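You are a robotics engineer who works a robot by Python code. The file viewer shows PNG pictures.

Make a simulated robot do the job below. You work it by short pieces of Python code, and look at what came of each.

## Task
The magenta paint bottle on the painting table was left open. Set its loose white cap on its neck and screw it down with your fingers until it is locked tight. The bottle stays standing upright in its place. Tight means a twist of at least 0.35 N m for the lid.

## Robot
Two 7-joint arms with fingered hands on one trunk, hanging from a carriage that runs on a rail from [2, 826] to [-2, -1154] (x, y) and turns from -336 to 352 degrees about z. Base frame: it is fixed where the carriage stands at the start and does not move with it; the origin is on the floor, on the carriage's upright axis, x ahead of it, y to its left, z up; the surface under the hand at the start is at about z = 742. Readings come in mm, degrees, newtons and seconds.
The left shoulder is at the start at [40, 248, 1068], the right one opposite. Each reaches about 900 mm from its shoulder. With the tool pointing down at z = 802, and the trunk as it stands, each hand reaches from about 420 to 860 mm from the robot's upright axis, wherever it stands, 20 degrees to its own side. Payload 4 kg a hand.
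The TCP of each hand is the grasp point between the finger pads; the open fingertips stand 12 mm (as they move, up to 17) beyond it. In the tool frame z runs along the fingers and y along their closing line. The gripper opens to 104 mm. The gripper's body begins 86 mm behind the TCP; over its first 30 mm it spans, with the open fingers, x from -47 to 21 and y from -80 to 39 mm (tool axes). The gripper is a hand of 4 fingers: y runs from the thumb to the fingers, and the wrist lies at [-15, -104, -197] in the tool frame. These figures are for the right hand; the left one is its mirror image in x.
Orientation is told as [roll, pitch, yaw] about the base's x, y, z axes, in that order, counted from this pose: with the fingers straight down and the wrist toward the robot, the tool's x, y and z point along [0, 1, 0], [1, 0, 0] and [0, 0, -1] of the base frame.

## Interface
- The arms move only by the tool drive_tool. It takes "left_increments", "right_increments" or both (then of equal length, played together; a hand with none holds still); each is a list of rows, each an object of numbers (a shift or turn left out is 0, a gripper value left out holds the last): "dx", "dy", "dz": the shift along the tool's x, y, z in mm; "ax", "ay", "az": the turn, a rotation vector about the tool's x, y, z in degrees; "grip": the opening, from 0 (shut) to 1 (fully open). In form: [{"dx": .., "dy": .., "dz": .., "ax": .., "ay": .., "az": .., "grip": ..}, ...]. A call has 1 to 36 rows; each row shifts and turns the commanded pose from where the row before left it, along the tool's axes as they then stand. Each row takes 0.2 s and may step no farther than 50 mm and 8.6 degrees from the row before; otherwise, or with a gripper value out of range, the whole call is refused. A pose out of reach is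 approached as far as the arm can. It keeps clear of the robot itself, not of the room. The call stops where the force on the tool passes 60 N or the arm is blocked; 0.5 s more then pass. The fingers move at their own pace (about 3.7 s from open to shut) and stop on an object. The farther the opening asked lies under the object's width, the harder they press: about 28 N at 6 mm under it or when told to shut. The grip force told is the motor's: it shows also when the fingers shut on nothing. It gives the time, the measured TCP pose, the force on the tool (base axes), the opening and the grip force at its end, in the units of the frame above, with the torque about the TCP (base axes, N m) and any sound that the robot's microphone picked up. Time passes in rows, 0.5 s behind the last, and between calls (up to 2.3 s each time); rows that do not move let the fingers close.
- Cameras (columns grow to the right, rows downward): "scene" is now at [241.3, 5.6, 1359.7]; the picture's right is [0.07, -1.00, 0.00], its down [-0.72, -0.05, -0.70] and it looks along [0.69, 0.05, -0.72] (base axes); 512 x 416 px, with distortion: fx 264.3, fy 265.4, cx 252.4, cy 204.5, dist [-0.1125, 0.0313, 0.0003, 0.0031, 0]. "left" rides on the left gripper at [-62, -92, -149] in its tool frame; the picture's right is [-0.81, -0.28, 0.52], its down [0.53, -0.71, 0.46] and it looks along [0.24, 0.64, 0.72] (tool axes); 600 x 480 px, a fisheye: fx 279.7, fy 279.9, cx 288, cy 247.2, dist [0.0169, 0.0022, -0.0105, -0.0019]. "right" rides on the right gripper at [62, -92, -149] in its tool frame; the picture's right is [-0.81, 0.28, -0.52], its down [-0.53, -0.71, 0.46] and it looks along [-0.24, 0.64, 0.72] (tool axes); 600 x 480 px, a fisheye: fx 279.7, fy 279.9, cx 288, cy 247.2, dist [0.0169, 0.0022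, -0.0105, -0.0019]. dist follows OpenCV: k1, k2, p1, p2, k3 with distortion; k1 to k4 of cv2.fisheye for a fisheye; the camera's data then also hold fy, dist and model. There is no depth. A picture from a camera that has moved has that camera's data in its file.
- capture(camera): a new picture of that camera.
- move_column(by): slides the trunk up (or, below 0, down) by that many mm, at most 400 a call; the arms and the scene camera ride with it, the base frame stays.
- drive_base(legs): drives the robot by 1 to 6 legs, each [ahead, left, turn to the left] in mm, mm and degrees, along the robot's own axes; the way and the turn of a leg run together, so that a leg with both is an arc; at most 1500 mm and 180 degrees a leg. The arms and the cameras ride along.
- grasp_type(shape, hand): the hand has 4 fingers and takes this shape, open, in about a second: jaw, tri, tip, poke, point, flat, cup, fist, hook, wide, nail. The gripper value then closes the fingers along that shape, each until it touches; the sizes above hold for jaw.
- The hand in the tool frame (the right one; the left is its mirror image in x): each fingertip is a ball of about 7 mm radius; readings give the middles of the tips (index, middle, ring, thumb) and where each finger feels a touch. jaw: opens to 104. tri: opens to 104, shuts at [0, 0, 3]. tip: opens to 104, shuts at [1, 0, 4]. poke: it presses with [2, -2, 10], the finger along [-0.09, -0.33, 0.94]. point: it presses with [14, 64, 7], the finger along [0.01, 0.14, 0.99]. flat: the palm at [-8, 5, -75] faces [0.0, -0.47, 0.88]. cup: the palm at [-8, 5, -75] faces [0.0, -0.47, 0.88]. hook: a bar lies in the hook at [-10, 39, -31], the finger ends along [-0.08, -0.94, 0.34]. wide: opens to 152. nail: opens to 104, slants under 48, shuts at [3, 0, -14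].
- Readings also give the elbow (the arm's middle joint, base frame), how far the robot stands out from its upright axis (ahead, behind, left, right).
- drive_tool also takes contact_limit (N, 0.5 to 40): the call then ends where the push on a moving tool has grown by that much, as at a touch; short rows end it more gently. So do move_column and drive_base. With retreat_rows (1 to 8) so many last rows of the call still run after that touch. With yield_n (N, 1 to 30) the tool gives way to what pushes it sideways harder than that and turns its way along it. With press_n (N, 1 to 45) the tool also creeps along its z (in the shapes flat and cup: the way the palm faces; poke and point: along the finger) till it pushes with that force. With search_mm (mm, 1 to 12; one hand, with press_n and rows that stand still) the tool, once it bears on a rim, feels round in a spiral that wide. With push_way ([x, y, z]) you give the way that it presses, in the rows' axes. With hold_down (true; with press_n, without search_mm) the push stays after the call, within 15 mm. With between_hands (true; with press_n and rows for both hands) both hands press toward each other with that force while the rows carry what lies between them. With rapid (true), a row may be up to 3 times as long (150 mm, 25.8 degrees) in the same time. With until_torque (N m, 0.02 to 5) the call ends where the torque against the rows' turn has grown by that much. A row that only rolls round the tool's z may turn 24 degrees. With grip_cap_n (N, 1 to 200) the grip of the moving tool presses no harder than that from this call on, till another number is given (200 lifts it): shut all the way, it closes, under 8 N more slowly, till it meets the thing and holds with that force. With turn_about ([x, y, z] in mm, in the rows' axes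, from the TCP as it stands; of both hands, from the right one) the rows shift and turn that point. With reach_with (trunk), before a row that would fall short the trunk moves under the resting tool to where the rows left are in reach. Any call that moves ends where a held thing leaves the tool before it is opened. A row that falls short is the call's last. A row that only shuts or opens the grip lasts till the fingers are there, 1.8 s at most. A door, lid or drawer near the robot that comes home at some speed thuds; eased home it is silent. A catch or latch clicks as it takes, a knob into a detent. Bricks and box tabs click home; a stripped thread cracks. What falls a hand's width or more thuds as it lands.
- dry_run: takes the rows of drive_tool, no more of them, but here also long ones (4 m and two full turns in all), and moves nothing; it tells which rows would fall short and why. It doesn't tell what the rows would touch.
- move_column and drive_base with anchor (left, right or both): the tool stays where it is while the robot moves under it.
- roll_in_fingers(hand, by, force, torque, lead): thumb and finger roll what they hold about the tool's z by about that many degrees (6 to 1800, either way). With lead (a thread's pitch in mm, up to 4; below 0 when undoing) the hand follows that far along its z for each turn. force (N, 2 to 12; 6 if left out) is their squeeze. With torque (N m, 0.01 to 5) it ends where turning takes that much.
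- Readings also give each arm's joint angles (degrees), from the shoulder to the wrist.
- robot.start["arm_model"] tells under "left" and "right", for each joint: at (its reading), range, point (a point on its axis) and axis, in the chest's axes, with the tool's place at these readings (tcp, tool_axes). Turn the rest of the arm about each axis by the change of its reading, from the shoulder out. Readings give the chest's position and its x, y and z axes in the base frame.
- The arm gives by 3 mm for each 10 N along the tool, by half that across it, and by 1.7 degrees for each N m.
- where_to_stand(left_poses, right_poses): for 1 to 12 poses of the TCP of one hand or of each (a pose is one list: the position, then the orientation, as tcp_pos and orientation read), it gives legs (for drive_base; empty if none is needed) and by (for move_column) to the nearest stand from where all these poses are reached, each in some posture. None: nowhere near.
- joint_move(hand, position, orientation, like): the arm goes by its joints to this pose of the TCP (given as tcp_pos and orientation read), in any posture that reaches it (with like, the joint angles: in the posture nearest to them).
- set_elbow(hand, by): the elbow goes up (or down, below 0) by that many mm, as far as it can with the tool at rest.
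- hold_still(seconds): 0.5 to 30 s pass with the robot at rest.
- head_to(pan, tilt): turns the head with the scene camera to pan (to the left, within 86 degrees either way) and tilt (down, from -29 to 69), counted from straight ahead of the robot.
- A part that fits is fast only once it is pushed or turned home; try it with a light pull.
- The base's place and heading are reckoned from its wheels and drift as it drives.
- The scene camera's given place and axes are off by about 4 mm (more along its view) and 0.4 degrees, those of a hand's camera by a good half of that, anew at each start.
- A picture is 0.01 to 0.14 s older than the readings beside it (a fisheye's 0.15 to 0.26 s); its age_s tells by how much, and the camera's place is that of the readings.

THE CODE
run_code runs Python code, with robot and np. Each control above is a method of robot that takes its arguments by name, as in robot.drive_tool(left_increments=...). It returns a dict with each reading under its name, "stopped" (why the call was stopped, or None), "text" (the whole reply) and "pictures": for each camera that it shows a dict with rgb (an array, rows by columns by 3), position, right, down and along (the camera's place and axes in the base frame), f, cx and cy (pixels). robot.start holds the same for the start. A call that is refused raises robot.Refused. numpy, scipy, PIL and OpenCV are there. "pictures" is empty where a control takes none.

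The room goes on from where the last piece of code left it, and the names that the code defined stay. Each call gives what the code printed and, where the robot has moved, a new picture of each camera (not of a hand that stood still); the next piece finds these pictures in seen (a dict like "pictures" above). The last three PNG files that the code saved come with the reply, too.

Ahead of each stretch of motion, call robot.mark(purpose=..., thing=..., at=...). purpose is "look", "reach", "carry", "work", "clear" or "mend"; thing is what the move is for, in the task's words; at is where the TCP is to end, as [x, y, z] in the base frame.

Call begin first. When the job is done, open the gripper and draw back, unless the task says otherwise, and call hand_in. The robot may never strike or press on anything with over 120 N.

Request:
begin()

```text
The code runs in /workdir/runs/start0.
clock: 0.0
left_tcp_pos: [601.1, 210.8, 1094.3]
left_orientation: [-0.1, 0.0, 0.0]
left_force: [-0.4, -0.5, -0.1]
left_moment: [0.05, 0.01, -0.01]
left_width: 103.7
left_grip_force: 0.1
left_shape: jaw
left_fingertips: [[-6.3, 57.8, 2.7], [10.8, 58.7, 3.9], [28.1, 60.5, 0.2], [-0.3, -58.3, 1.6]]
left_joint angles: [80.7, 32.8, -39.6, 93.3, 51.5, -108.4, 36.6]
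left_elbow: [323.1, 408.1, 1045.5]
right_tcp_pos: [577.9, -263.4, 1093.4]
right_orientation: [0.0, 0.0, -0.1]
right_force: [-0.2, -0.3, 0.4]
right_moment: [-0.01, 0.0, -0.03]
right_width: 103.6
right_grip_force: 0.1
right_shape: jaw
right_fingertips: [[6.1, 58.2, 3.3], [-11.1, 59.7, 4.0], [-27.5, 59.1, 0.3], [0.0, -58.9, 2.0]]
right_joint angles: [86.0, 47.4, -48.5, 98.1, -115.3, 101.5, -141.8]
right_elbow: [278.9, -471.9, 1069.5]
trunk travel left (down, up): [-350.0, 413.0]
robot x, y, heading: [-1.7, -1.2, -0.1]
stands out: [677.0, 94.0, 491.0, 554.0]
chest position: [-0.7, -0.8, 1067.4]
chest axes: [[1.0, 0.0, 0.0], [0.0, 1.0, 0.0], [0.0, 0.0, 1.0]]
head pan, tilt: [3.9, 45.9]
at 0 s; pictures: scene, right, left
```

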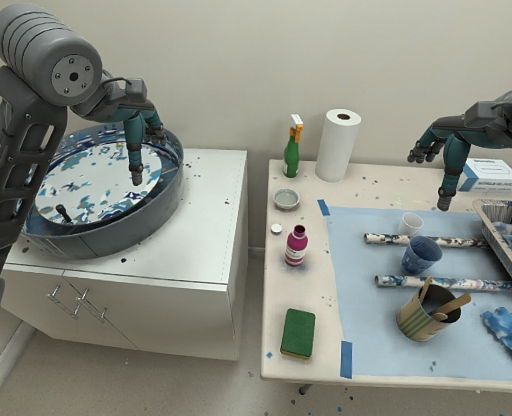

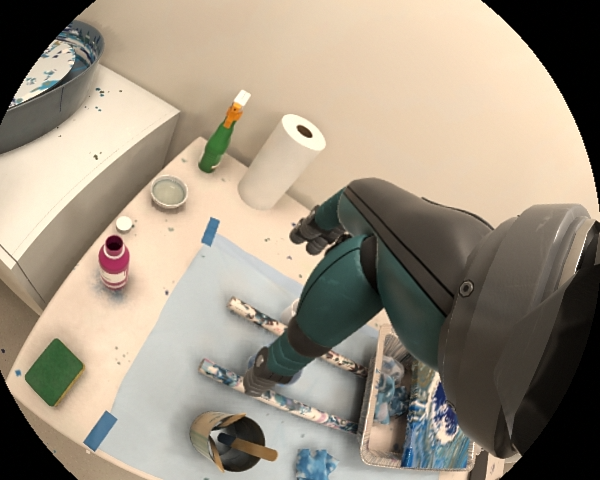

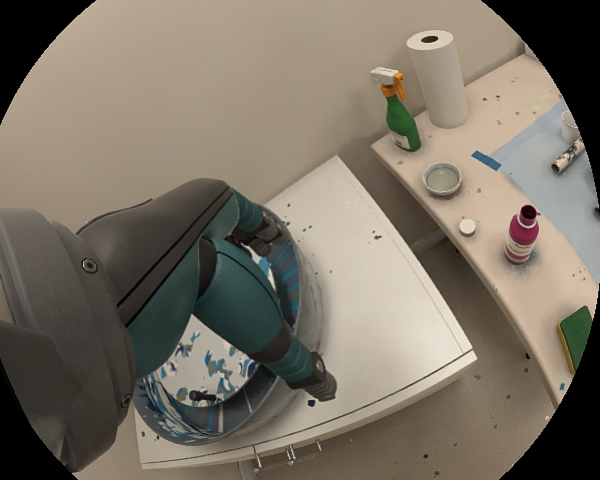

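```python
import cv2, json
from PIL import Image
print(robot.start.keys())
P=robot.start['pictures']
for k,v in P.items():
    print(k,{a:b for a,b in v.items() if a!='rgb'})
print(json.dumps(robot.start['arm_model']))
def crop(pic,x0,y0,x1,y1,s,name):
    im=Image.fromarray(np.asarray(pic['rgb']).astype(np.uint8)).crop((x0,y0,x1,y1)).resize(((x1-x0)*s,(y1-y0)*s),Image.BICUBIC)
    im.save(name)
crop(P['scene'],255,205,335,285,10,'a.png')
crop(P['right'],80,205,170,305,9,'b.png')
crop(P['left'],450,190,550,280,9,'c.png')
print([m for m in dir(robot) if not m.startswith('_')])
```

```text
dict_keys(['stopped', 'text', 'clock', 'left_tcp_pos', 'left_orientation', 'left_force', 'left_moment', 'left_width', 'left_grip_force', 'left_shape', 'left_fingertips', 'left_joint angles', 'left_elbow', 'right_tcp_pos', 'right_orientation', 'right_force', 'right_moment', 'right_width', 'right_grip_force', 'right_shape', 'right_fingertips', 'right_joint angles', 'right_elbow', 'trunk travel left (down, up)', 'robot x, y, heading', 'stands out', 'chest position', 'chest axes', 'head pan, tilt', 'pictures', 'arm_model'])
scene {'position': array([ 241.3,    5.6, 1359.7]), 'right': array([ 0.0682, -0.9977,  0.    ]), 'down': array([-0.7165, -0.049 , -0.6959]), 'along': array([ 0.6943,  0.0475, -0.7182]), 'f': 264.3, 'cx': 252.4, 'cy': 204.5, 'fy': 265.4, 'dist': array([-0.1125,  0.0313,  0.0003,  0.0031,  0.    ]), 'model': 'radial', 'age_s': 0.041}
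right {'position': array([ 486.1, -202.5, 1244.7]), 'right': array([ 0.2757, -0.8099,  0.5176]), 'down': array([-0.7129, -0.5335, -0.4552]), 'along': array([ 0.6449, -0.2434, -0.7245]), 'f': 279.7, 'cx': 288.0, 'cy': 247.2, 'fy': 279.9, 'dist': array([ 0.0169,  0.0022, -0.0105, -0.0019]), 'model': 'fisheye', 'age_s': 0.247}
left {'position': array([ 508.1,  147. , 1243.4]), 'right': array([-0.2753, -0.8108, -0.5164]), 'down': array([-0.7137,  0.5322, -0.4553]), 'along': array([ 0.6441,  0.2433, -0.7252]), 'f': 279.7, 'cx': 288.0, 'cy': 247.2, 'fy': 279.9, 'dist': array([ 0.0169,  0.0022, -0.0105, -0.0019]), 'model': 'fisheye', 'age_s': 0.175}
{"left": {"at": [80.66, 32.83, -39.59, 93.28, 51.49, -108.44, 36.61], "range": [[-66.0, 170.0], [-23.0, 147.0], [-147.0, 147.0], [2.0, 144.0], [-164.0, 164.0], [-115.0, 115.0], [-172.0, 172.0]], "point": [[40.0, 176.5, 0.0], [40.0, 248.3, 0.0], [120.7, 301.0, -13.3], [323.4, 407.7, -22.6], [396.6, 359.8, 54.4], [496.5, 224.6, 224.4], [529.6, 224.6, 180.4]], "axis": [[0.0, -1.0, 0.0], [0.1623, 0.0, 0.9867], [-0.8291, -0.5422, 0.1364], [0.3088, -0.6475, -0.6967], [-0.4179, 0.5656, -0.7109], [-0.4763, -0.8028, -0.3588], [-0.6017, 0.0001, 0.7987]], "slides": [false, false, false, false, false, false, false], "tcp": [601.0, 209.6, 27.1], "tool_axes": [[0.0, 1.0, -0.0001], [1.0, 0.0, -0.0001], [-0.0001, -0.0001, -1.0]]}, "right": {"at": [86.04, 47.42, -48.49, 98.12, -115.33, 101.55, -141.84], "range": [[-66.0, 170.0], [-23.0, 147.0], [-147.0, 147.0], [2.0, 144.0], [-164.0, 164.0], [-115.0, 115.0], [-172.0, 172.0]], "point": [[40.0, -176.5, 0.0], [40.0, -248.3, 0.0], [105.7, -319.9, -4.5], [277.3, -471.6, 4.0], [356.1, -423.7, 75.4], [474.3, -278.9, 224.4], [507.4, -278.9, 180.5]], "axis": [[0.0, -1.0, 0.0], [-0.0691, 0.0, -0.9976], [0.675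, -0.7363, -0.0467], [-0.4351, -0.4484, 0.7808], [0.4945, 0.6056, 0.6234], [-0.4939, 0.786, -0.3718], [0.6017, 0.0003, -0.7987]], "slides": [false, false, false, false, false, false, false], "tcp": [578.7, -263.9, 27.2], "tool_axes": [[-0.0005, 1.0, 0.0], [1.0, 0.0005, -0.0001], [-0.0001, 0.0, -1.0]]}}
['Refused', 'start']
at 0 s; pictures: a.png, b.png, c.png
```

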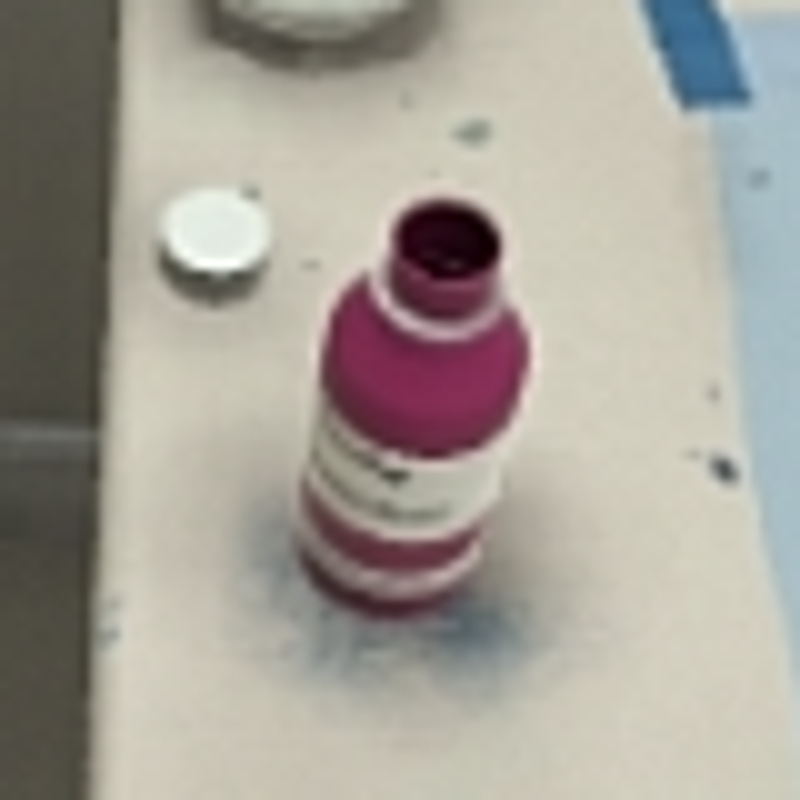

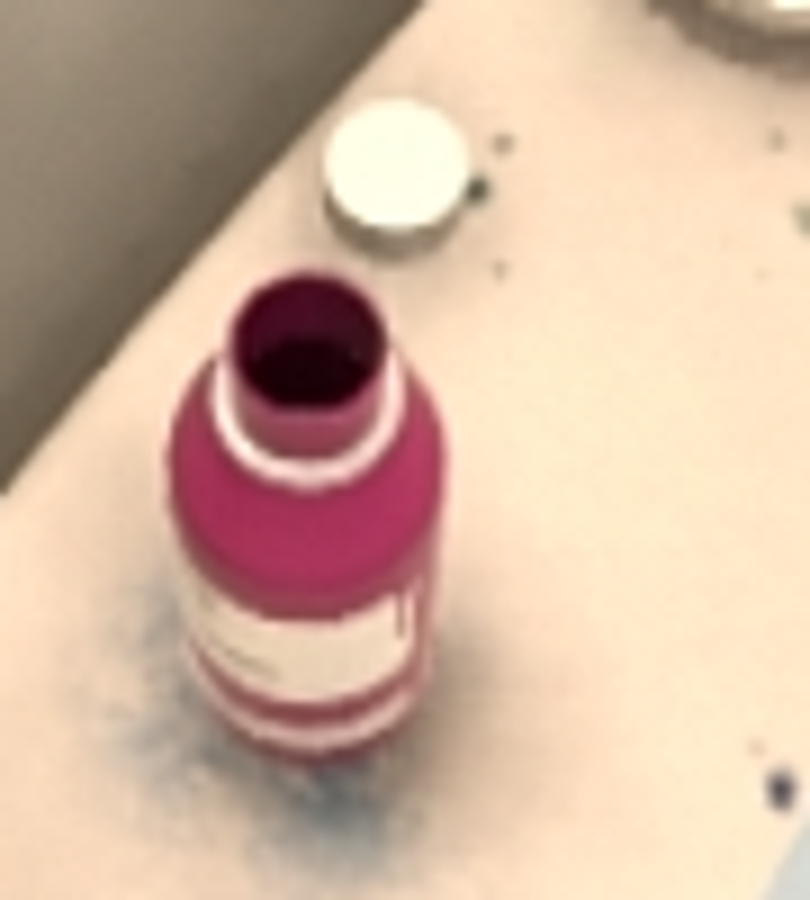

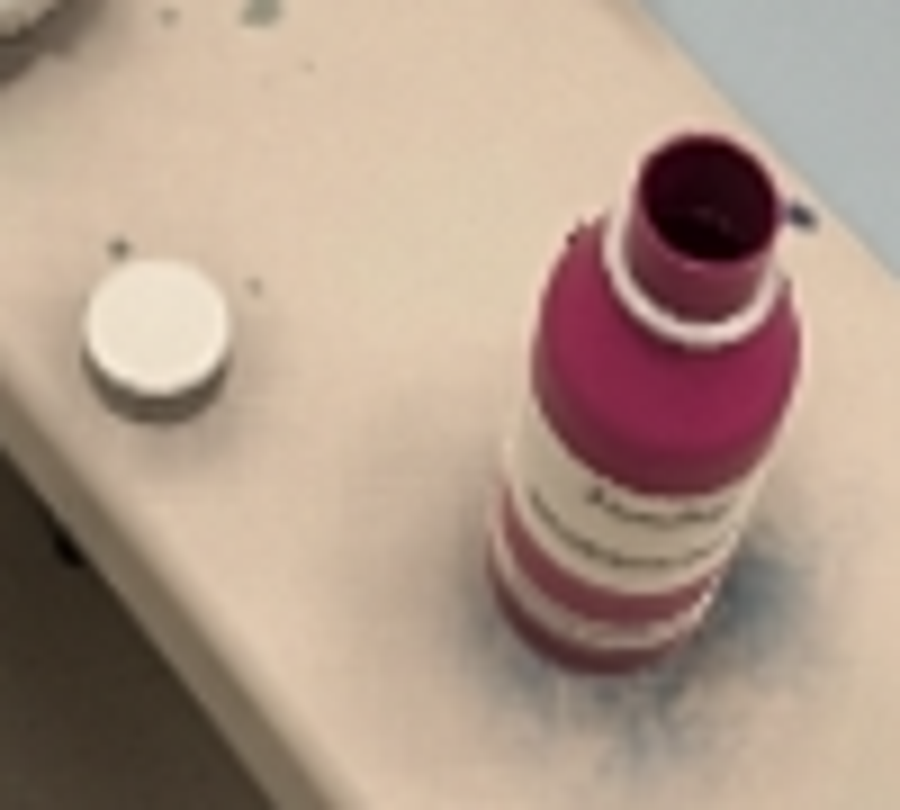

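```python
from scipy.spatial.transform import Rotation as Rot
from scipy.optimize import least_squares
def Kof(p): return np.array([[p['f'],0,p['cx']],[0,p['fy'],p['cy']],[0,0,1.]])
def Rc(p): return np.array([p['right'],p['down'],p['along']]).T
def ray(p,uv):
    uv=np.array(uv,float).reshape(-1,1,2)
    if p['model']=='fisheye': n=cv2.fisheye.undistortPoints(uv,Kof(p),np.array(p['dist'],float))
    else: n=cv2.undistortPoints(uv,Kof(p),np.array(p['dist'],float))
    n=n.reshape(-1,2); d=np.c_[n,np.ones(len(n))]@Rc(p).T
    d/=np.linalg.norm(d,axis=1)[:,None]
    return d[0] if len(d)==1 else d
def proj(p,X):
    X=np.array(X,float).reshape(-1,3); c=(X-p['position'])@Rc(p)
    if p['model']=='fisheye':
        r=np.hypot(c[:,0],c[:,1]); th=np.arctan2(r,c[:,2]); k=p['dist']
        td=th*(1+k[0]*th**2+k[1]*th**4+k[2]*th**6+k[3]*th**8)
        return np.c_[p['f']*td*c[:,0]/r+p['cx'],p['fy']*td*c[:,1]/r+p['cy']]
    u,_=cv2.projectPoints(c,np.zeros(3),np.zeros(3),Kof(p),np.array(p['dist'],float))
    return u.reshape(-1,2)
def tri(obs):
    A=np.zeros((3,3));b=np.zeros(3)
    for p,uv in obs:
        d=ray(p,uv);M=np.eye(3)-np.outer(d,d);A+=M;b+=M@p['position']
    X=np.linalg.solve(A,b)
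    return X,[np.round(proj(p,X)[0]-uv,2) for p,uv in obs]
def onz(p,uv,z):
    d=ray(p,uv); return p['position']+d*(z-p['position'][2])/d[2]
S,R_,L_=P['scene'],P['right'],P['left']
cs=lambda x,y:(255+x/10-.5,205+y/10-.5)
cr=lambda x,y:(80+x/9-.5,205+y/9-.5)
cl=lambda x,y:(450+x/9-.5,190+y/9-.5)
for nm,o in dict(cap=[(S,cs(216,229)),(R_,cr(397,165)),(L_,cl(158,326))],
   neck=[(S,cs(447,240)),(R_,cr(308,340)),(L_,cl(708,197))],
   spot=[(S,cs(722,470)),(R_,cr(781,789)),(L_,cl(800,215))],
   spot2=[(S,cs(250,190)),(R_,cr(478,188)),(L_,cl(119,246))],
   spot3=[(S,cs(311,264)),(R_,cr(500,269)),(L_,cl(254,286))]).items():
    print(nm,tri(o),tri(o[1:]))
```

```text
cap (array([739.21151842, -34.96258984, 754.69996171]), [array([ 1.56, -0.33]), array([-1.14,  0.12]), array([-1.36,  0.71])]) (array([738.76461681, -37.43675691, 756.84499343]), [array([-0.26,  0.36]), array([-0.26, -0.41])])
neck (array([642.8486729 , -82.5521135 , 872.99934131]), [array([ 1.9 , -0.56]), array([-1.7 ,  0.25]), array([-1.65,  0.96])]) (array([642.76152623, -85.00525817, 874.9097217 ]), [array([-0.41,  0.58]), array([-0.37, -0.61])])
spot (array([ 672.99989691, -179.41589187,  742.00767854]), [array([ 1.98, -0.67]), array([-1.63,  0.24]), array([-1.33,  0.91])]) (array([ 672.87810296, -181.829909  ,  744.85474566]), [array([-0.34,  0.49]), array([-0.3 , -0.49])])
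spot2 (array([762.22994505, -46.21378689, 740.7803529 ]), [array([1.56, 0.79]), array([ 0.52, -3.51]), array([0.31, 2.36])]) (array([762.22509111, -48.94878936, 738.4591838 ]), [array([ 1.48, -2.18]), array([1.35, 2.27])])
spot3 (array([740.25845695, -64.4192298 , 739.76384326]), [array([ 1.58, -0.42]), array([-1.12,  0.09]), array([-1.26,  0.83])]) (array([739.82947491, -66.83416523, 742.17346009]), [array([-0.2 ,  0.29]), array([-0.21, -0.32])])
at 0 s; pictures: none, as the robot has not moved
```

```python
for k,n in (('scene','a.png'),('right','b.png'),('left','c.png')):
    im=Image.fromarray(np.asarray(P[k]['rgb']).astype(np.uint8)); im.resize((im.width*2,im.height*2),Image.BICUBIC).save(n)
np.set_printoptions(precision=2,suppress=True,linewidth=160)
print('cab FR',tri([(S,(228,284)),(L_,(477,358))]))
print('cab BR',tri([(S,(247,151)),(L_,(337,155)),(R_,(180,111))]))
print('table BL',tri([(S,(268,153)),(L_,(371,146)),(R_,(200,137))]))
for uv in [(262,376),(400,383),(265,280),(299,335),(287,200),(425,325),(415,268),(378,281),(366,238)]:
    print(uv,onz(S,uv,742))
```

```text
cab FR (array([528.02,  85.58, 790.44]), [array([-1.24,  0.6 ]), array([ 1.06, -1.88])])
cab BR (array([1124.66,   84.31,  755.51]), [array([ 0.86, -0.85]), array([-0.62,  0.76]), array([-0.74,  0.61])])
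table BL (array([1101.18,   -6.95,  745.42]), [array([2.49, 3.6 ]), array([-2.36, -1.55]), array([-0.97, -3.44])])
(262, 376) [351.68  -5.87 742.  ]
(400, 383) [ 350.89 -289.97  742.  ]
(265, 280) [572.34  -4.01 742.  ]
(299, 335) [439.86 -85.26 742.  ]
(287, 200) [866.89 -66.43 742.  ]
(425, 325) [ 473.2  -385.09  742.  ]
(415, 268) [ 628.54 -412.68  742.  ]
(378, 281) [ 585.05 -298.21  742.  ]
(366, 238) [ 724.6  -296.78  742.  ]
at 0 s; pictures: a.png, b.png, c.png
```

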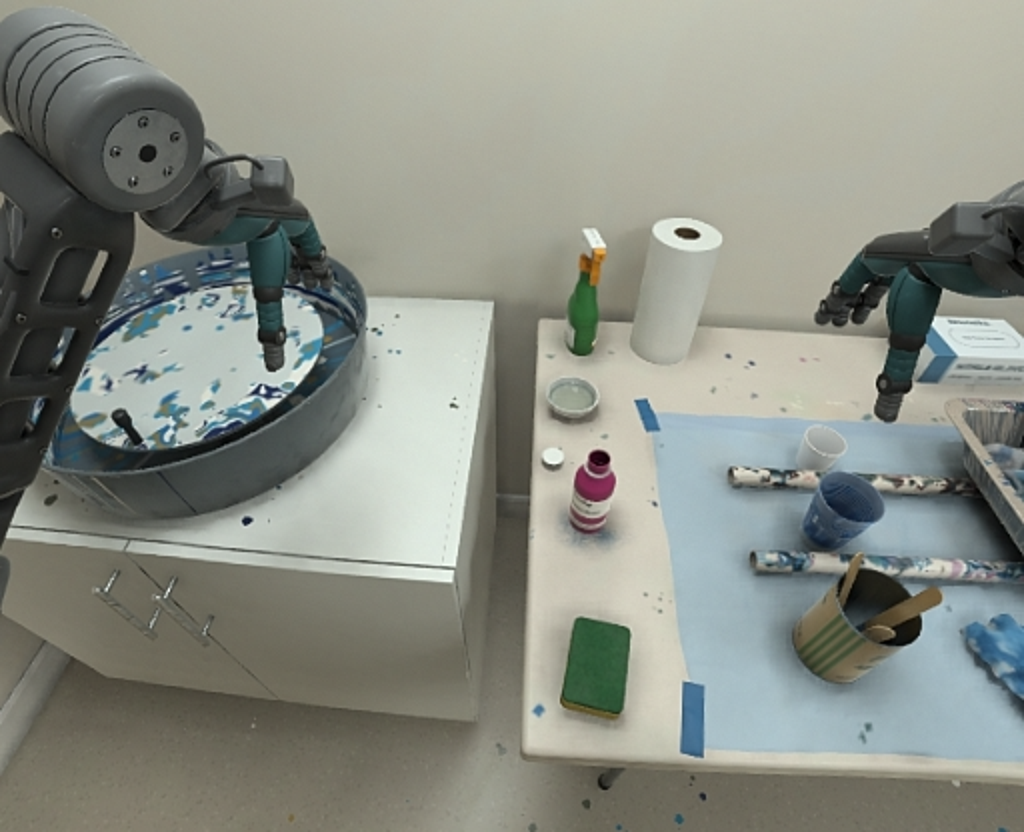

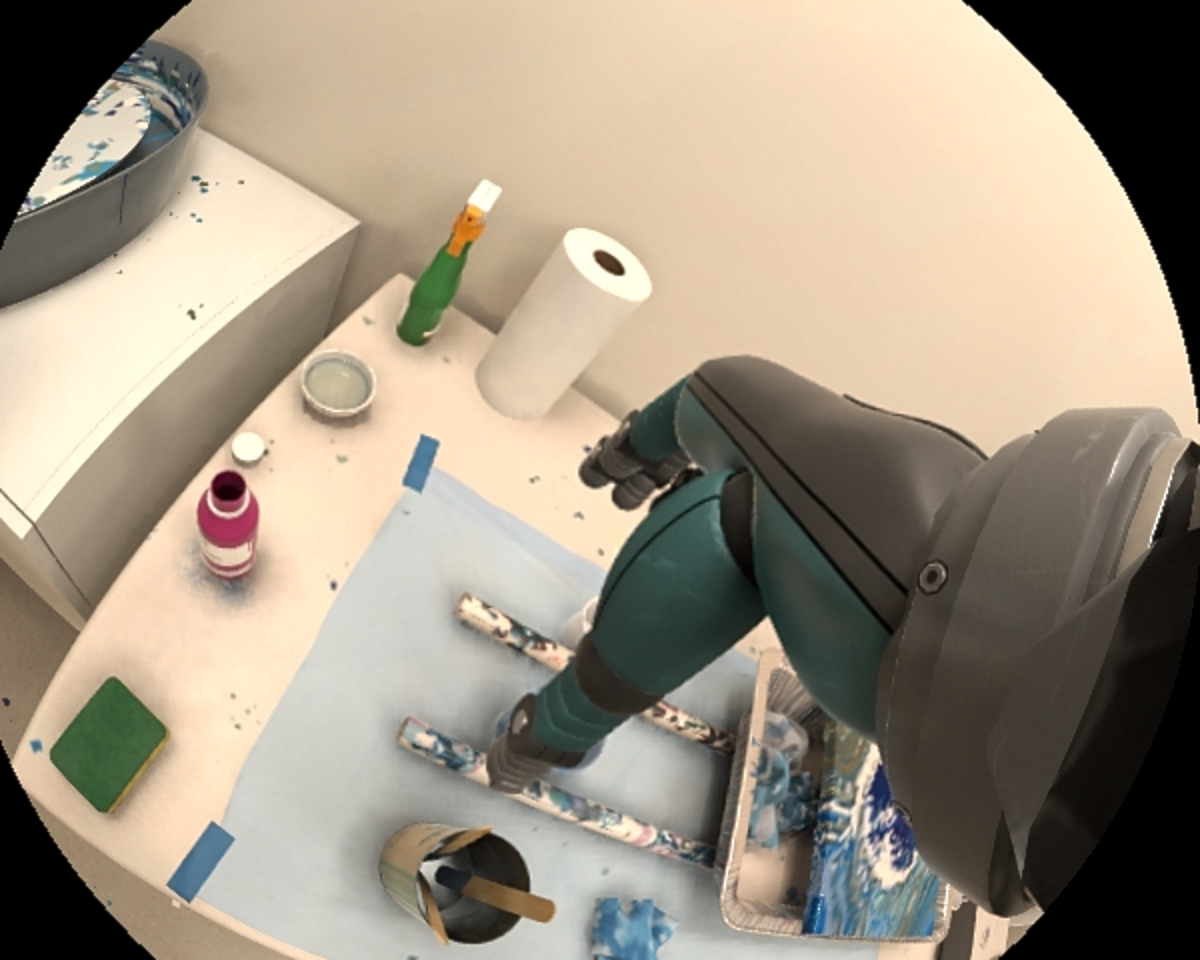

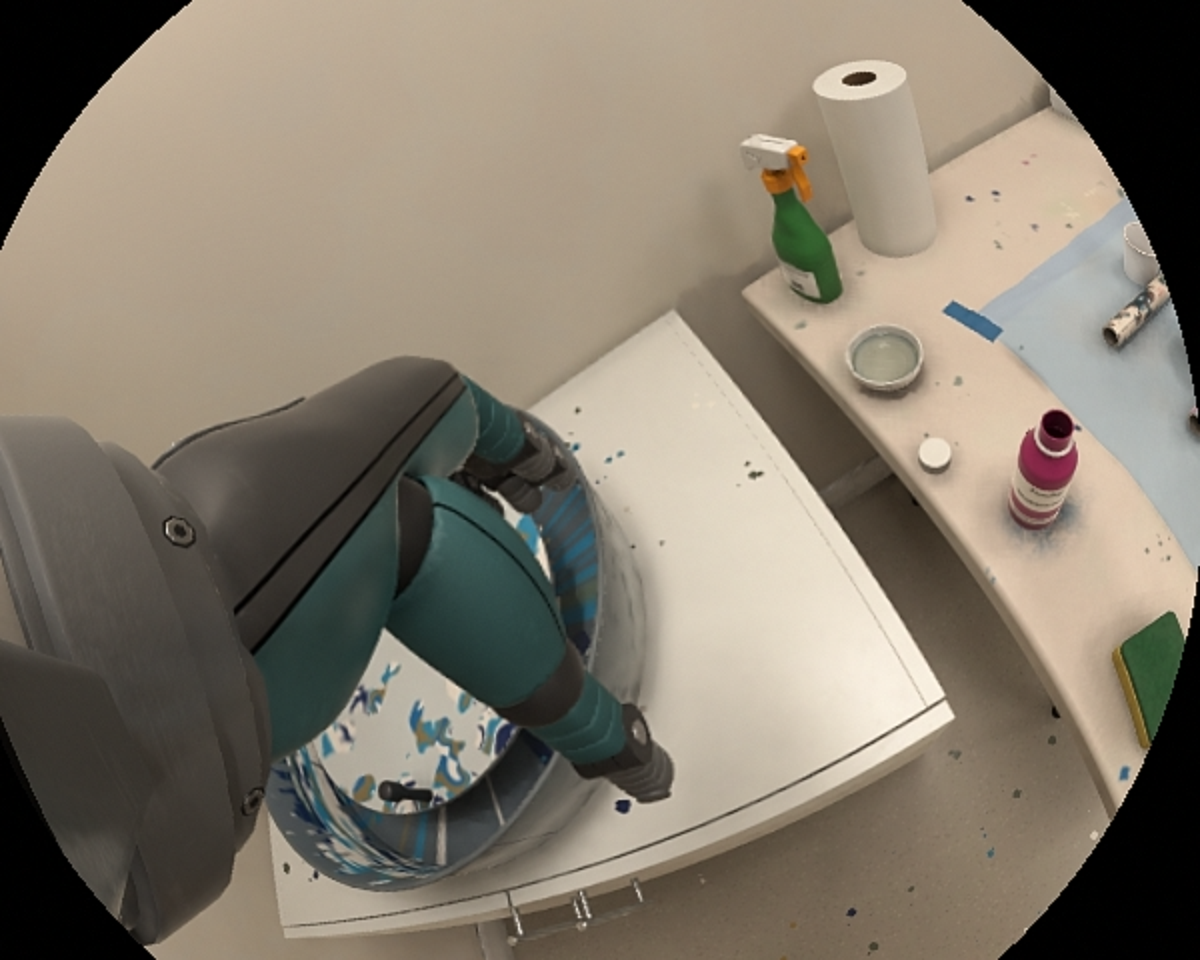

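```python
from PIL import ImageDraw
def circ(c,r,n=90,R=np.eye(3)):
    t=np.linspace(0,2*np.pi,n); return np.array(c)+np.c_[r*np.cos(t),r*np.sin(t),0*t]@R.T
def overlay(p,center,half,s,curves,name=None,gamma=1.0):
    u=proj(p,center)[0]; x0=int(u[0]-half);y0=int(u[1]-half)
    a=np.asarray(p['rgb']).astype(np.uint8)
    if gamma!=1: a=(255*(a/255.)**gamma).astype(np.uint8)
    im=Image.fromarray(a).crop((x0,y0,x0+2*half,y0+2*half)).resize((2*half*s,2*half*s),Image.BICUBIC)
    d=ImageDraw.Draw(im)
    for X,col in curves:
        q=(proj(p,X)-[x0,y0]+.5)*s
        for a in q: d.ellipse([a[0]-.8,a[1]-.8,a[0]+.8,a[1]+.8],fill=col)
    if name: im.save(name)
    print('crop origin',x0,y0,'scale',s)
    return im
def bottle(x,y,zt):
    return [(circ((x,y,zt),13),'lime'),(circ((x,y,zt-19),16),'cyan'),(circ((x,y,zt-42),24),'yellow'),(circ((x,y,743),24),'yellow')]
def capm(x,y,zt): return [(circ((x,y,zt),16),'red'),(circ((x,y,743),16),'blue')]
cv=bottle(642.8,-85,874.9)+capm(738.8,-37.4,756.8)
overlay(R_,(680,-70,800),50,10,cv,'a.png');overlay(L_,(680,-70,800),50,10,cv,'b.png')
```

```text
crop origin 69 193 scale 10
crop origin 450 175 scale 10
at 0 s; pictures: a.png, b.png
```

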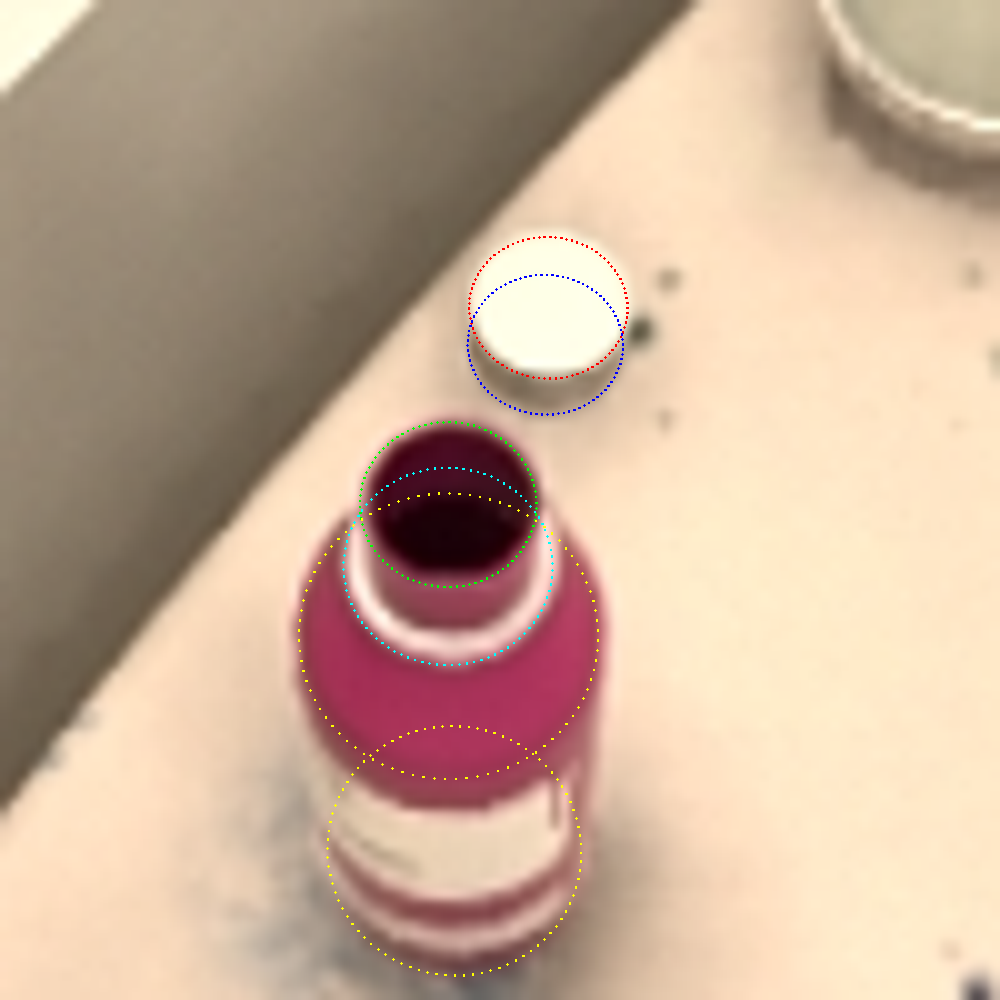

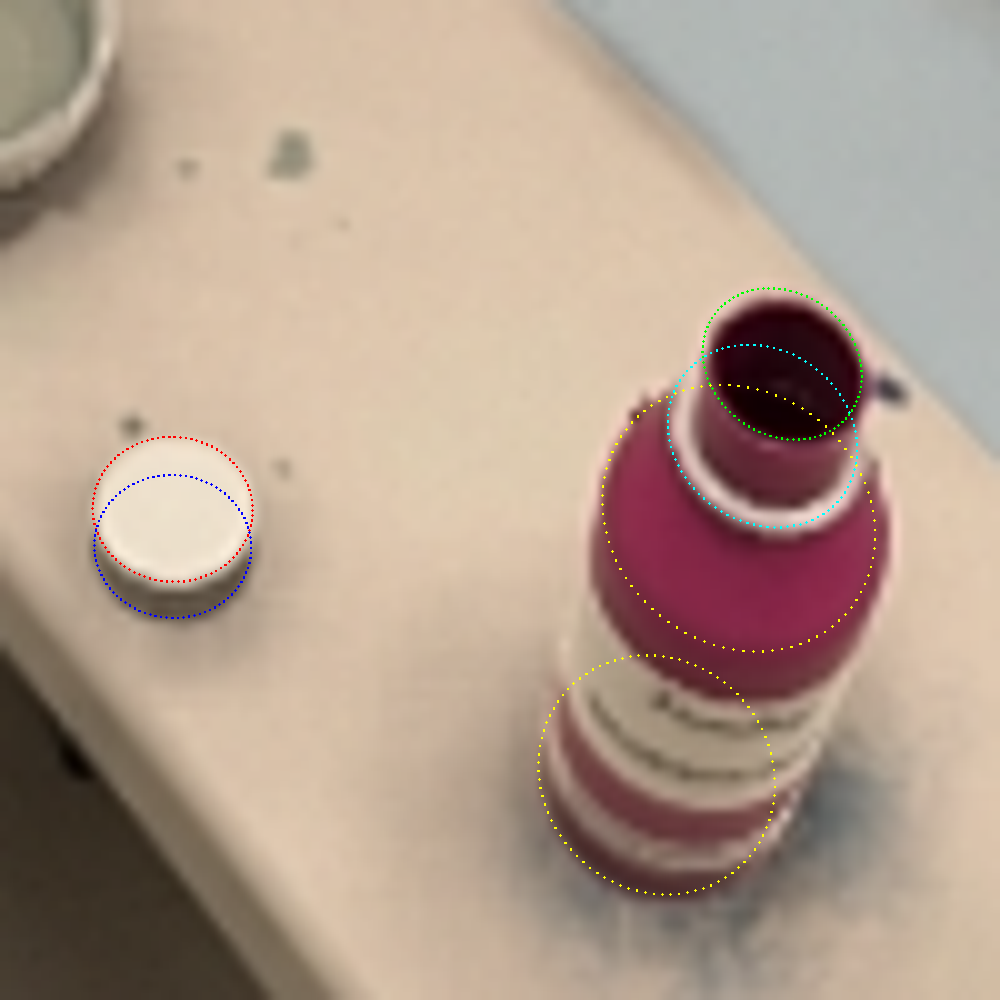

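```python
R0=np.array([[0,1,0],[1,0,0],[0,0,-1.]]).T
def o2R(o): return Rot.from_euler('xyz',o,degrees=True).as_matrix()@R0
def R2o(R): return Rot.from_matrix(R@R0.T).as_euler('xyz',degrees=True)
def sideR(psi,pit):
    a,b=np.radians([psi,pit]); z=np.array([np.cos(a)*np.cos(b),np.sin(a)*np.cos(b),-np.sin(b)]); y=np.array([np.sin(a),-np.cos(a),0]); return np.array([np.cross(y,z),y,z]).T
AM=robot.start['arm_model']
def fk(h,q):
    m=AM[h];R=np.eye(3);t=np.zeros(3);pts=[]
    for i in range(7):
        p=np.array(m['point'][i]);pts.append(R@p+t)
        Ri=Rot.from_rotvec(np.array(m['axis'][i])*np.radians(q[i]-m['at'][i])).as_matrix()
        t=R@(p-Ri@p)+t;R=R@Ri
    return R@np.array(m['tcp'])+t,R@np.array(m['tool_axes']).T,np.array(pts)
for e in (2,10,20,30,45):
    q=list(AM['left']['at']);q[3]=e;pts=fk('left',q)[2];print(e,np.linalg.norm(pts[5]-pts[1]))
def rows_from(poses,p0,Rs,grips=None):
    rows=[];p=np.array(p0,float);R=Rs
    for i,(pn,Rn) in enumerate(poses):
        d=R.T@(np.array(pn)-p);a=Rot.from_matrix(R.T@Rn).as_rotvec(degrees=True)
        r=dict(zip(('dx','dy','dz','ax','ay','az'),[float(round(v,3)) for v in (*d,*a)]))
        if grips is not None and grips[i] is not None: r['grip']=float(grips[i])
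        rows.append(r);p=np.array(pn,float);R=Rn
    return rows
def pose(r,h): return np.array(r[h+'_tcp_pos'],float),o2R(r[h+'_orientation'])
st=robot.start
for yaw in (-40,-50,-60):
    rows=rows_from([((739,-37,850),o2R([0,0,yaw])),((739,-37,758),o2R([0,0,yaw]))],*pose(st,'left'))
    print(yaw,robot.dry_run(left_increments=rows)['text'])
Rh=sideR(60,15);print(R2o(Rh))
ph=np.array([643,-85,803.])
rows=rows_from([(ph-90*Rh[:,2],Rh),(ph,Rh)],*pose(st,'right'))
print(robot.dry_run(right_increments=rows)['text'])
print(robot.where_to_stand(left_poses=[[739,-37,758,0,0,-57],[739,-37,900,0,0,-57],[643,-85,885,0,0,-50],[643,-85,885,0,0,-110]],right_poses=[[*ph,*R2o(Rh)]])['text'])
```

```text
2 676.9522363781584
10 678.7751726278697
20 676.4112687175087
30 668.9076618807229
45 648.1514993654467
-40 every row is in reach
left fingertips at the last pose, as now bent (base frame): [[779.0, -80.0, 755.0], [791.0, -67.0, 754.0], [803.0, -55.0, 758.0], [694.0, 0.0, 756.0]]
-50 left hand would fall short: row 2 (row 2: the arm is stretched; short by 6.0 mm and 0.0 degrees; the last pose is in reach with the trunk moved by -50.0 mm; with reach_with the robot looks for a place from which the rows are in reach)
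left fingertips at the last pose, as now bent (base frame): [[772.0, -86.0, 755.0], [785.0, -76.0, 754.0], [799.0, -66.0, 758.0], [701.0, 8.0, 756.0]]
-60 left hand would fall short: row 1, 2 (row 1: the arm is stretched; short by 9.0 mm and 1.0 degrees; no clear posture reaches the last pose from here; it does with the tool turned by [-8.0, -29.0, 0.0] degrees about the base axes; with reach_with the robot looks for a place from which the rows are in reach)
left fingertips at the last pose, as now bent (base frame): [[763.0, -91.0, 755.0], [778.0, -83.0, 754.0], [793.0, -76.0, 758.0], [709.0, 13.0, 756.0]]
[ 75.   0. -30.]
every row is in reach
right fingertips at the last pose, as now bent (base frame): [[696.0, -110.0, 810.0], [695.0, -114.0, 793.0], [691.0, -121.0, 778.0], [593.0, -54.0, 804.0]]
legs: [[0.0, 0.0, -30.0]]
by: -100.0
at 0 s; pictures: scene
```

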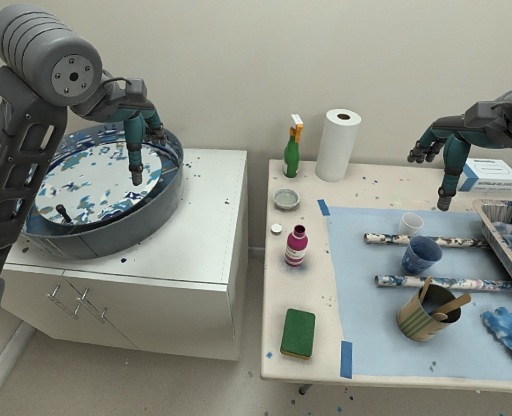

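```python
for a,b in (((429,278),(245,415)),((469,297),(276,456)),((445,316),(222,470))): print(tri([(S,a),(R_,b)]))
print('sponge',tri([(S,(289,309)),(R_,(57,339)),(L_,(586,306))]))
def ik(h,p,R,q0,head=0,chest=(0,0,1067.4)):
    Rb=Rot.from_euler('z',head,degrees=True).as_matrix();pc=Rb.T@(np.array(p)-chest);Rcx=Rb.T@R
    rg=np.array(AM[h]['range']);q0=np.clip(q0,rg[:,0]+.1,rg[:,1]-.1)
    def f(q):
        a,b,_=fk(h,q);return np.r_[a-pc,3*Rot.from_matrix(b@Rcx.T).as_rotvec(degrees=True),0.02*(q-q0)]
    s=least_squares(f,q0,bounds=(rg[:,0],rg[:,1]))
    pts=fk(h,s.x)[2]@Rb.T+chest
    return s.x,np.linalg.norm(s.fun[:6]),pts
from scipy.spatial.transform import Slerp
def lin(p0,Ra,p1,Rb,n):
    sl=Slerp([0,1],Rot.from_matrix([Ra,Rb]))
    return [(np.array(p0)+(np.array(p1)-p0)*t,sl(t).as_matrix()) for t in np.arange(1,n+1)/n]
for head in (-20,):
    Rb=Rot.from_euler('z',head,degrees=True).as_matrix()
    for h,way in (('left',[((739,-37,900),o2R([0,0,-60])),((739,-37,758),o2R([0,0,-60])),((643,-85,885),o2R([0,0,-60])),((643,-85,885),o2R([0,0,-20])),((643,-85,885),o2R([0,0,30])),((643,-85,885),o2R([0,0,-110])),((643,-85,885),o2R([0,0,-150]))]),
                  ('right',[(ph-90*Rh[:,2],Rh),(ph,Rh),(ph,sideR(75,15))])):
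        p,R=pose(st,h);p=Rb@p;R=Rb@R;q=np.array(AM[h]['at']);print(h,'start',p)
        for pn,Rn in way:
            for a,b in lin(p,R,pn,Rn,6): q,e,pts=ik(h,a,b,q,head)
            p,R=np.array(pn,float),Rn
            print(head,h,p,R2o(R),q.round(),round(e,1),'elb',pts[3].round(),'wr',pts[5].round())
```

```text
(array([ 524.44, -354.38,  868.28]), [array([2.17, 0.7 ]), array([-2.01, -2.33])])
(array([ 480.69, -416.77,  876.01]), [array([1.76, 0.31]), array([-1.62, -1.31])])
(array([ 439.62, -348.33,  877.11]), [array([1.68, 0.49]), array([-1.52, -1.54])])
sponge (array([479.71, -76.05, 822.14]), [array([ 9.88, -5.8 ]), array([-6.91,  3.65]), array([-7.64,  7.98])])
left start [ 636.95   -7.5  1094.3 ]
-20 left [739. -37. 900.] [  0.   0. -60.] [ 67.  29. -40.  66.  65. -78. -18.] 0.0 elb [433. 256. 974.] wr [ 700.   61. 1097.]
-20 left [739. -37. 758.] [  0.   0. -60.] [ 55.  28. -41.  63.  63. -65. -24.] 0.0 elb [410. 258. 918.] wr [700.  61. 955.]
-20 left [643. -85. 885.] [  0.   0. -60.] [ 58.  31. -41.  89.  60. -80.  -1.] 0.0 elb [416. 274. 936.] wr [ 604.   13. 1082.]
-20 left [643. -85. 885.] [  0.   0. -20.] [ 58.  28. -45.  96.  34. -92.  42.] 0.0 elb [416. 253. 929.] wr [ 550.  -35. 1082.]
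-20 left [643. -85. 885.] [ 0.  0. 30.] [  70.   19.  -60.   84.   27. -115.   90.] 0.0 elb [433. 192. 974.] wr [ 545. -124. 1082.]
-20 left [643. -85. 885.] [   0.    0. -110.] [ 70.  25. -47.  63.  89. -91. -59.] 0.0 elb [437. 229. 981.] wr [ 693.    8. 1082.]
-20 left [643. -85. 885.] [   0.    0. -150.] [  84.    7.  -54.   25.   90. -113. -107.] 0.0 elb [ 434.  124. 1049.] wr [ 741.  -46. 1082.]
right start [ 452.96 -445.17 1093.4 ]
-20 right [ 599.53 -160.29  826.29] [ 75.   0. -30.] [  30.   21.  -43.   95. -147.   25.  -97.] 0.0 elb [  84. -395.  809.] wr [ 412. -276.  863.]
-20 right [643. -85. 803.] [ 75.   0. -30.] [  32.    6.  -44.   81. -156.   22.  -98.] 0.0 elb [ 127. -324.  803.] wr [ 455. -201.  840.]
-20 right [643. -85. 803.] [ 75.   0. -15.] [  70.   19.  -96.   71. -114.   -6.  -91.] 0.0 elb [ 206. -418.  954.] wr [ 492. -246.  840.]
at 0 s; pictures: none, as the robot has not moved
```

```python
def show(r,hs=('left','right')):
    print('stopped:',r['stopped'],'clock',r.get('clock'))
    print(r['text'])
robot.mark(purpose='reach',thing='white cap',at=[739,-37,759])
r=robot.drive_base(legs=[[0,0,-20]])
print(r['stopped'])
r=robot.grasp_type(shape='tip',hand='left')
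show(r)
```

```text
None
stopped: None clock 2.5
clock: 2.5
left_tcp_pos: [636.2, -9.8, 1094.1]
left_orientation: [0.1, 0.0, -20.1]
left_force: [0.1, -0.3, 0.3]
left_moment: [0.03, -0.03, 0.03]
left_width: 97.7
left_grip_force: 0.0
left_shape: tip
left_fingertips: [[0.0, 58.6, 1.6], [8.4, -3.9, -41.9], [25.1, -8.4, -49.8], [-0.3, -58.3, 1.6]]
left_joint angles: [80.7, 32.8, -39.6, 93.3, 51.5, -108.4, 36.6]
left_elbow: [445.7, 269.7, 1041.1]
right_tcp_pos: [454.5, -446.0, 1095.4]
right_orientation: [0.0, 0.0, -20.0]
right_force: [0.2, -0.1, 0.0]
right_moment: [0.0, -0.01, -0.03]
right_width: 103.6
right_grip_force: 0.0
right_shape: jaw
right_fingertips: [[6.1, 58.2, 3.3], [-11.1, 59.7, 4.0], [-27.5, 59.1, 0.3], [0.0, -58.9, 2.0]]
right_joint angles: [86.0, 47.4, -48.5, 98.1, -115.3, 101.6, -141.8]
right_elbow: [97.1, -539.2, 1072.9]
trunk travel left (down, up): [-350.0, 413.0]
robot x, y, heading: [-1.7, -0.2, -20.1]
stands out: [668.0, 94.0, 491.0, 554.0]
chest position: [-0.7, -0.8, 1067.4]
chest axes: [[0.9391, -0.3436, 0.0], [0.3436, 0.9391, 0.0], [0.0, 0.0, 1.0]]
head pan, tilt: [3.9, 45.9]
at 3 s; pictures: scene, right, left
```

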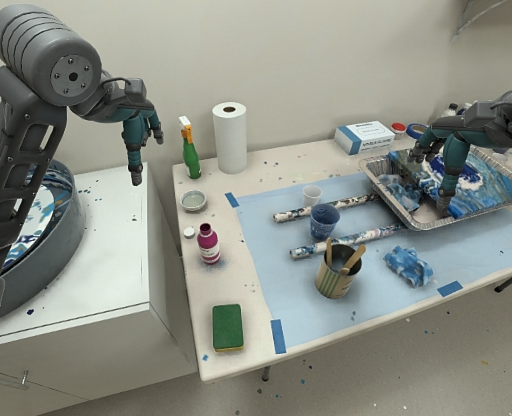

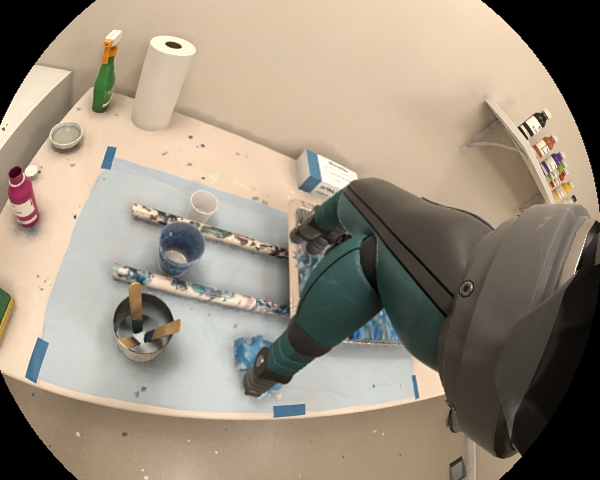

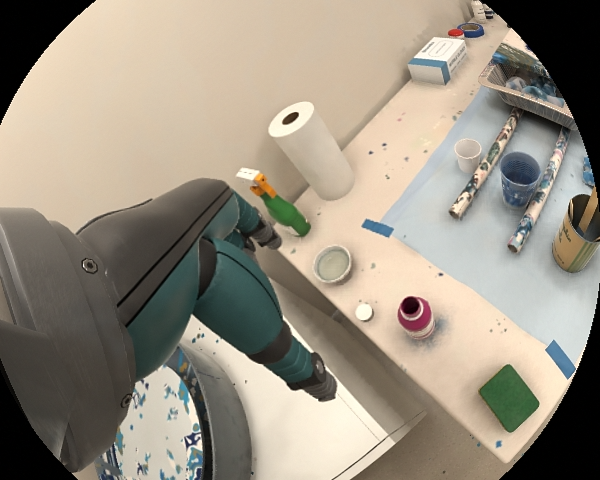

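```python
P1=dict(seen); r1=r
def bottle(x,y,zt):
    return [(circ((x,y,zt),13),'lime'),(circ((x,y,zt-19),16),'cyan'),(circ((x,y,zt-42),25.5),'yellow'),(circ((x,y,743),25),'yellow')]
cv=bottle(642.8,-85,874.9)+capm(738.8,-37.4,756.8)
overlay(P1['right'],(680,-70,800),40,10,cv,'a.png');overlay(P1['left'],(680,-70,800),50,9,cv,'b.png')
from scipy.interpolate import CubicSpline
def ease(n):
    t=np.arange(1,n+1)/n; return 0.4*t+0.6*(3*t**2-2*t**3)
def bez(cp,t):
    cp=np.array(cp,float)
    while len(cp)>1: cp=cp[:-1]*(1-t)+cp[1:]*t
    return cp[0]
def path(cp,Ra,Rb,n,rend=1.0):
    sl=Slerp([0,1],Rot.from_matrix([Ra,Rb]))
    return [(bez(cp,t),sl(min(1,t/rend)).as_matrix()) for t in ease(n)]
pl,Rl=pose(r,'left');pr,Rr=pose(r,'right')
Rh=sideR(45,22);ph=np.array([643,-85,806.]);ah=np.array([np.cos(np.radians(45)),np.sin(np.radians(45)),0])
pre=ph-55*Rh[:,2]
n=20
PR=path([pr,(500,-230,1060),ph-130*Rh[:,2]+[0,20,50],pre],Rr,Rh,n)
RL=o2R([0,0,-60])
PL=path([pl,(720,-25,1040),(739,-37,920),(739,-37,810)],Rl,RL,n,0.6)
q=np.array(r['right_joint angles'])
for a,b in PR:
    q,e,pts=ik('right',a,b,q,-20.1);print(a.round(),q.round(),round(e,1),pts[3].round(),pts[5].round())
rowsR=rows_from(PR,pr,Rr);rowsL=rows_from(PL,pl,Rl,[0.58]*n)
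print(max(np.linalg.norm([x['ax'],x['ay'],x['az']]) for x in rowsR))
print(robot.dry_run(left_increments=rowsL,right_increments=rowsR)['text'])
```

```text
crop origin -15 140 scale 10
crop origin 342 260 scale 9
[ 458. -430. 1093.] [  86.   46.  -48.   99. -115.  101. -139.] 0.0 [ 104. -535. 1069.] [ 352. -413. 1289.]
[ 462. -410. 1088.] [  85.   45.  -48.  101. -116.  101. -135.] 0.0 [ 109. -532. 1065.] [ 352. -398. 1283.]
[ 468. -387. 1082.] [  83.   44.  -48.  103. -116.  100. -130.] 0.0 [ 116. -529. 1059.] [ 353. -380. 1274.]
[ 475. -362. 1074.] [  82.   42.  -48.  105. -117.   98. -125.] 0.0 [ 123. -524. 1051.] [ 354. -362. 1262.]
[ 482. -335. 1063.] [  80.   41.  -48.  107. -119.   96. -119.] 0.0 [ 129. -519. 1042.] [ 356. -342. 1247.]
[ 491. -308. 1050.] [  78.   39.  -49.  109. -122.   94. -113.] 0.0 [ 136. -513. 1030.] [ 357. -323. 1229.]
[ 500. -282. 1034.] [  75.   37.  -50.  111. -125.   92. -108.] 0.0 [ 142. -507. 1016.] [ 359. -304. 1207.]
[ 509. -257. 1016.] [  72.   36.  -51.  113. -129.   88. -102.] 0.0 [ 147. -500. 1000.] [ 361. -287. 1182.]
[ 519. -234.  997.] [  69.   34.  -52.  114. -133.   85.  -97.] 0.0 [ 150. -492.  982.] [ 364. -270. 1154.]
[ 529. -213.  977.] [  65.   33.  -53.  114. -139.   81.  -92.] 0.0 [ 151. -483.  963.] [ 367. -255. 1125.]
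[ 540. -195.  956.] [  61.   31.  -55.  114. -144.   77.  -87.] 0.0 [ 151. -474.  944.] [ 370. -242. 1094.]
[ 550. -179.  935.] [  58.   29.  -56.  114. -150.   73.  -82.] 0.0 [ 149. -464.  924.] [ 373. -230. 1063.]
[ 560. -165.  915.] [  54.   28.  -57.  113. -156.   69.  -78.] 0.0 [ 145. -453.  905.] [ 377. -220. 1032.]
[ 569. -154.  896.] [  50.   26.  -58.  111. -162.   65.  -74.] 0.0 [ 141. -442.  887.] [ 381. -211. 1003.]
[ 578. -144.  879.] [  65.   31.  -78.  109. -164.   57.  -52.] 0.1 [ 157. -472.  951.] [ 385. -203.  976.]
[ 585. -137.  864.] [  92.   27. -109.  106. -164.   49.  -20.] 7.0 [ 193. -466. 1068.] [ 393. -196.  961.]
[ 592. -131.  851.] [ 100.   21. -119.  104. -164.   48.   -7.] 15.2 [ 212. -440. 1106.] [ 399. -185.  950.]
[ 598. -127.  841.] [ 121.   -5. -147.  102. -164.   48.   37.] 20.5 [ 239. -302. 1212.] [ 397. -162.  929.]
[ 603. -123.  832.] [ 119.   -7. -147.  100. -164.   50.   39.] 22.9 [ 245. -297. 1201.] [ 399. -155.  917.]
[ 607. -121.  827.] [ 118.   -7. -147.   99. -164.   51.   41.] 24.6 [ 250. -294. 1192.] [ 401. -150.  908.]
4.664230054360527
right hand would fall short: row 16, 17, 18, 19, 20 (row 16: joint 5 at its end (1 is at the shoulder); short by 15.0 mm and 3.0 degrees; another posture of the arm reaches the last pose; with reach_with the robot looks for a place from which the rows are in reach)
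left fingertips at the last pose, as now bent (base frame): [[768.0, -87.0, 809.0], [745.0, -29.0, 858.0], [757.0, -18.0, 866.0], [709.0, 15.0, 809.0]]
right fingertips at the last pose, as now bent (base frame): [[650.0, -159.0, 831.0], [647.0, -163.0, 815.0], [640.0, -171.0, 800.0], [565.0, -78.0, 826.0]]
at 5 s; pictures: scene, a.png, b.png
```

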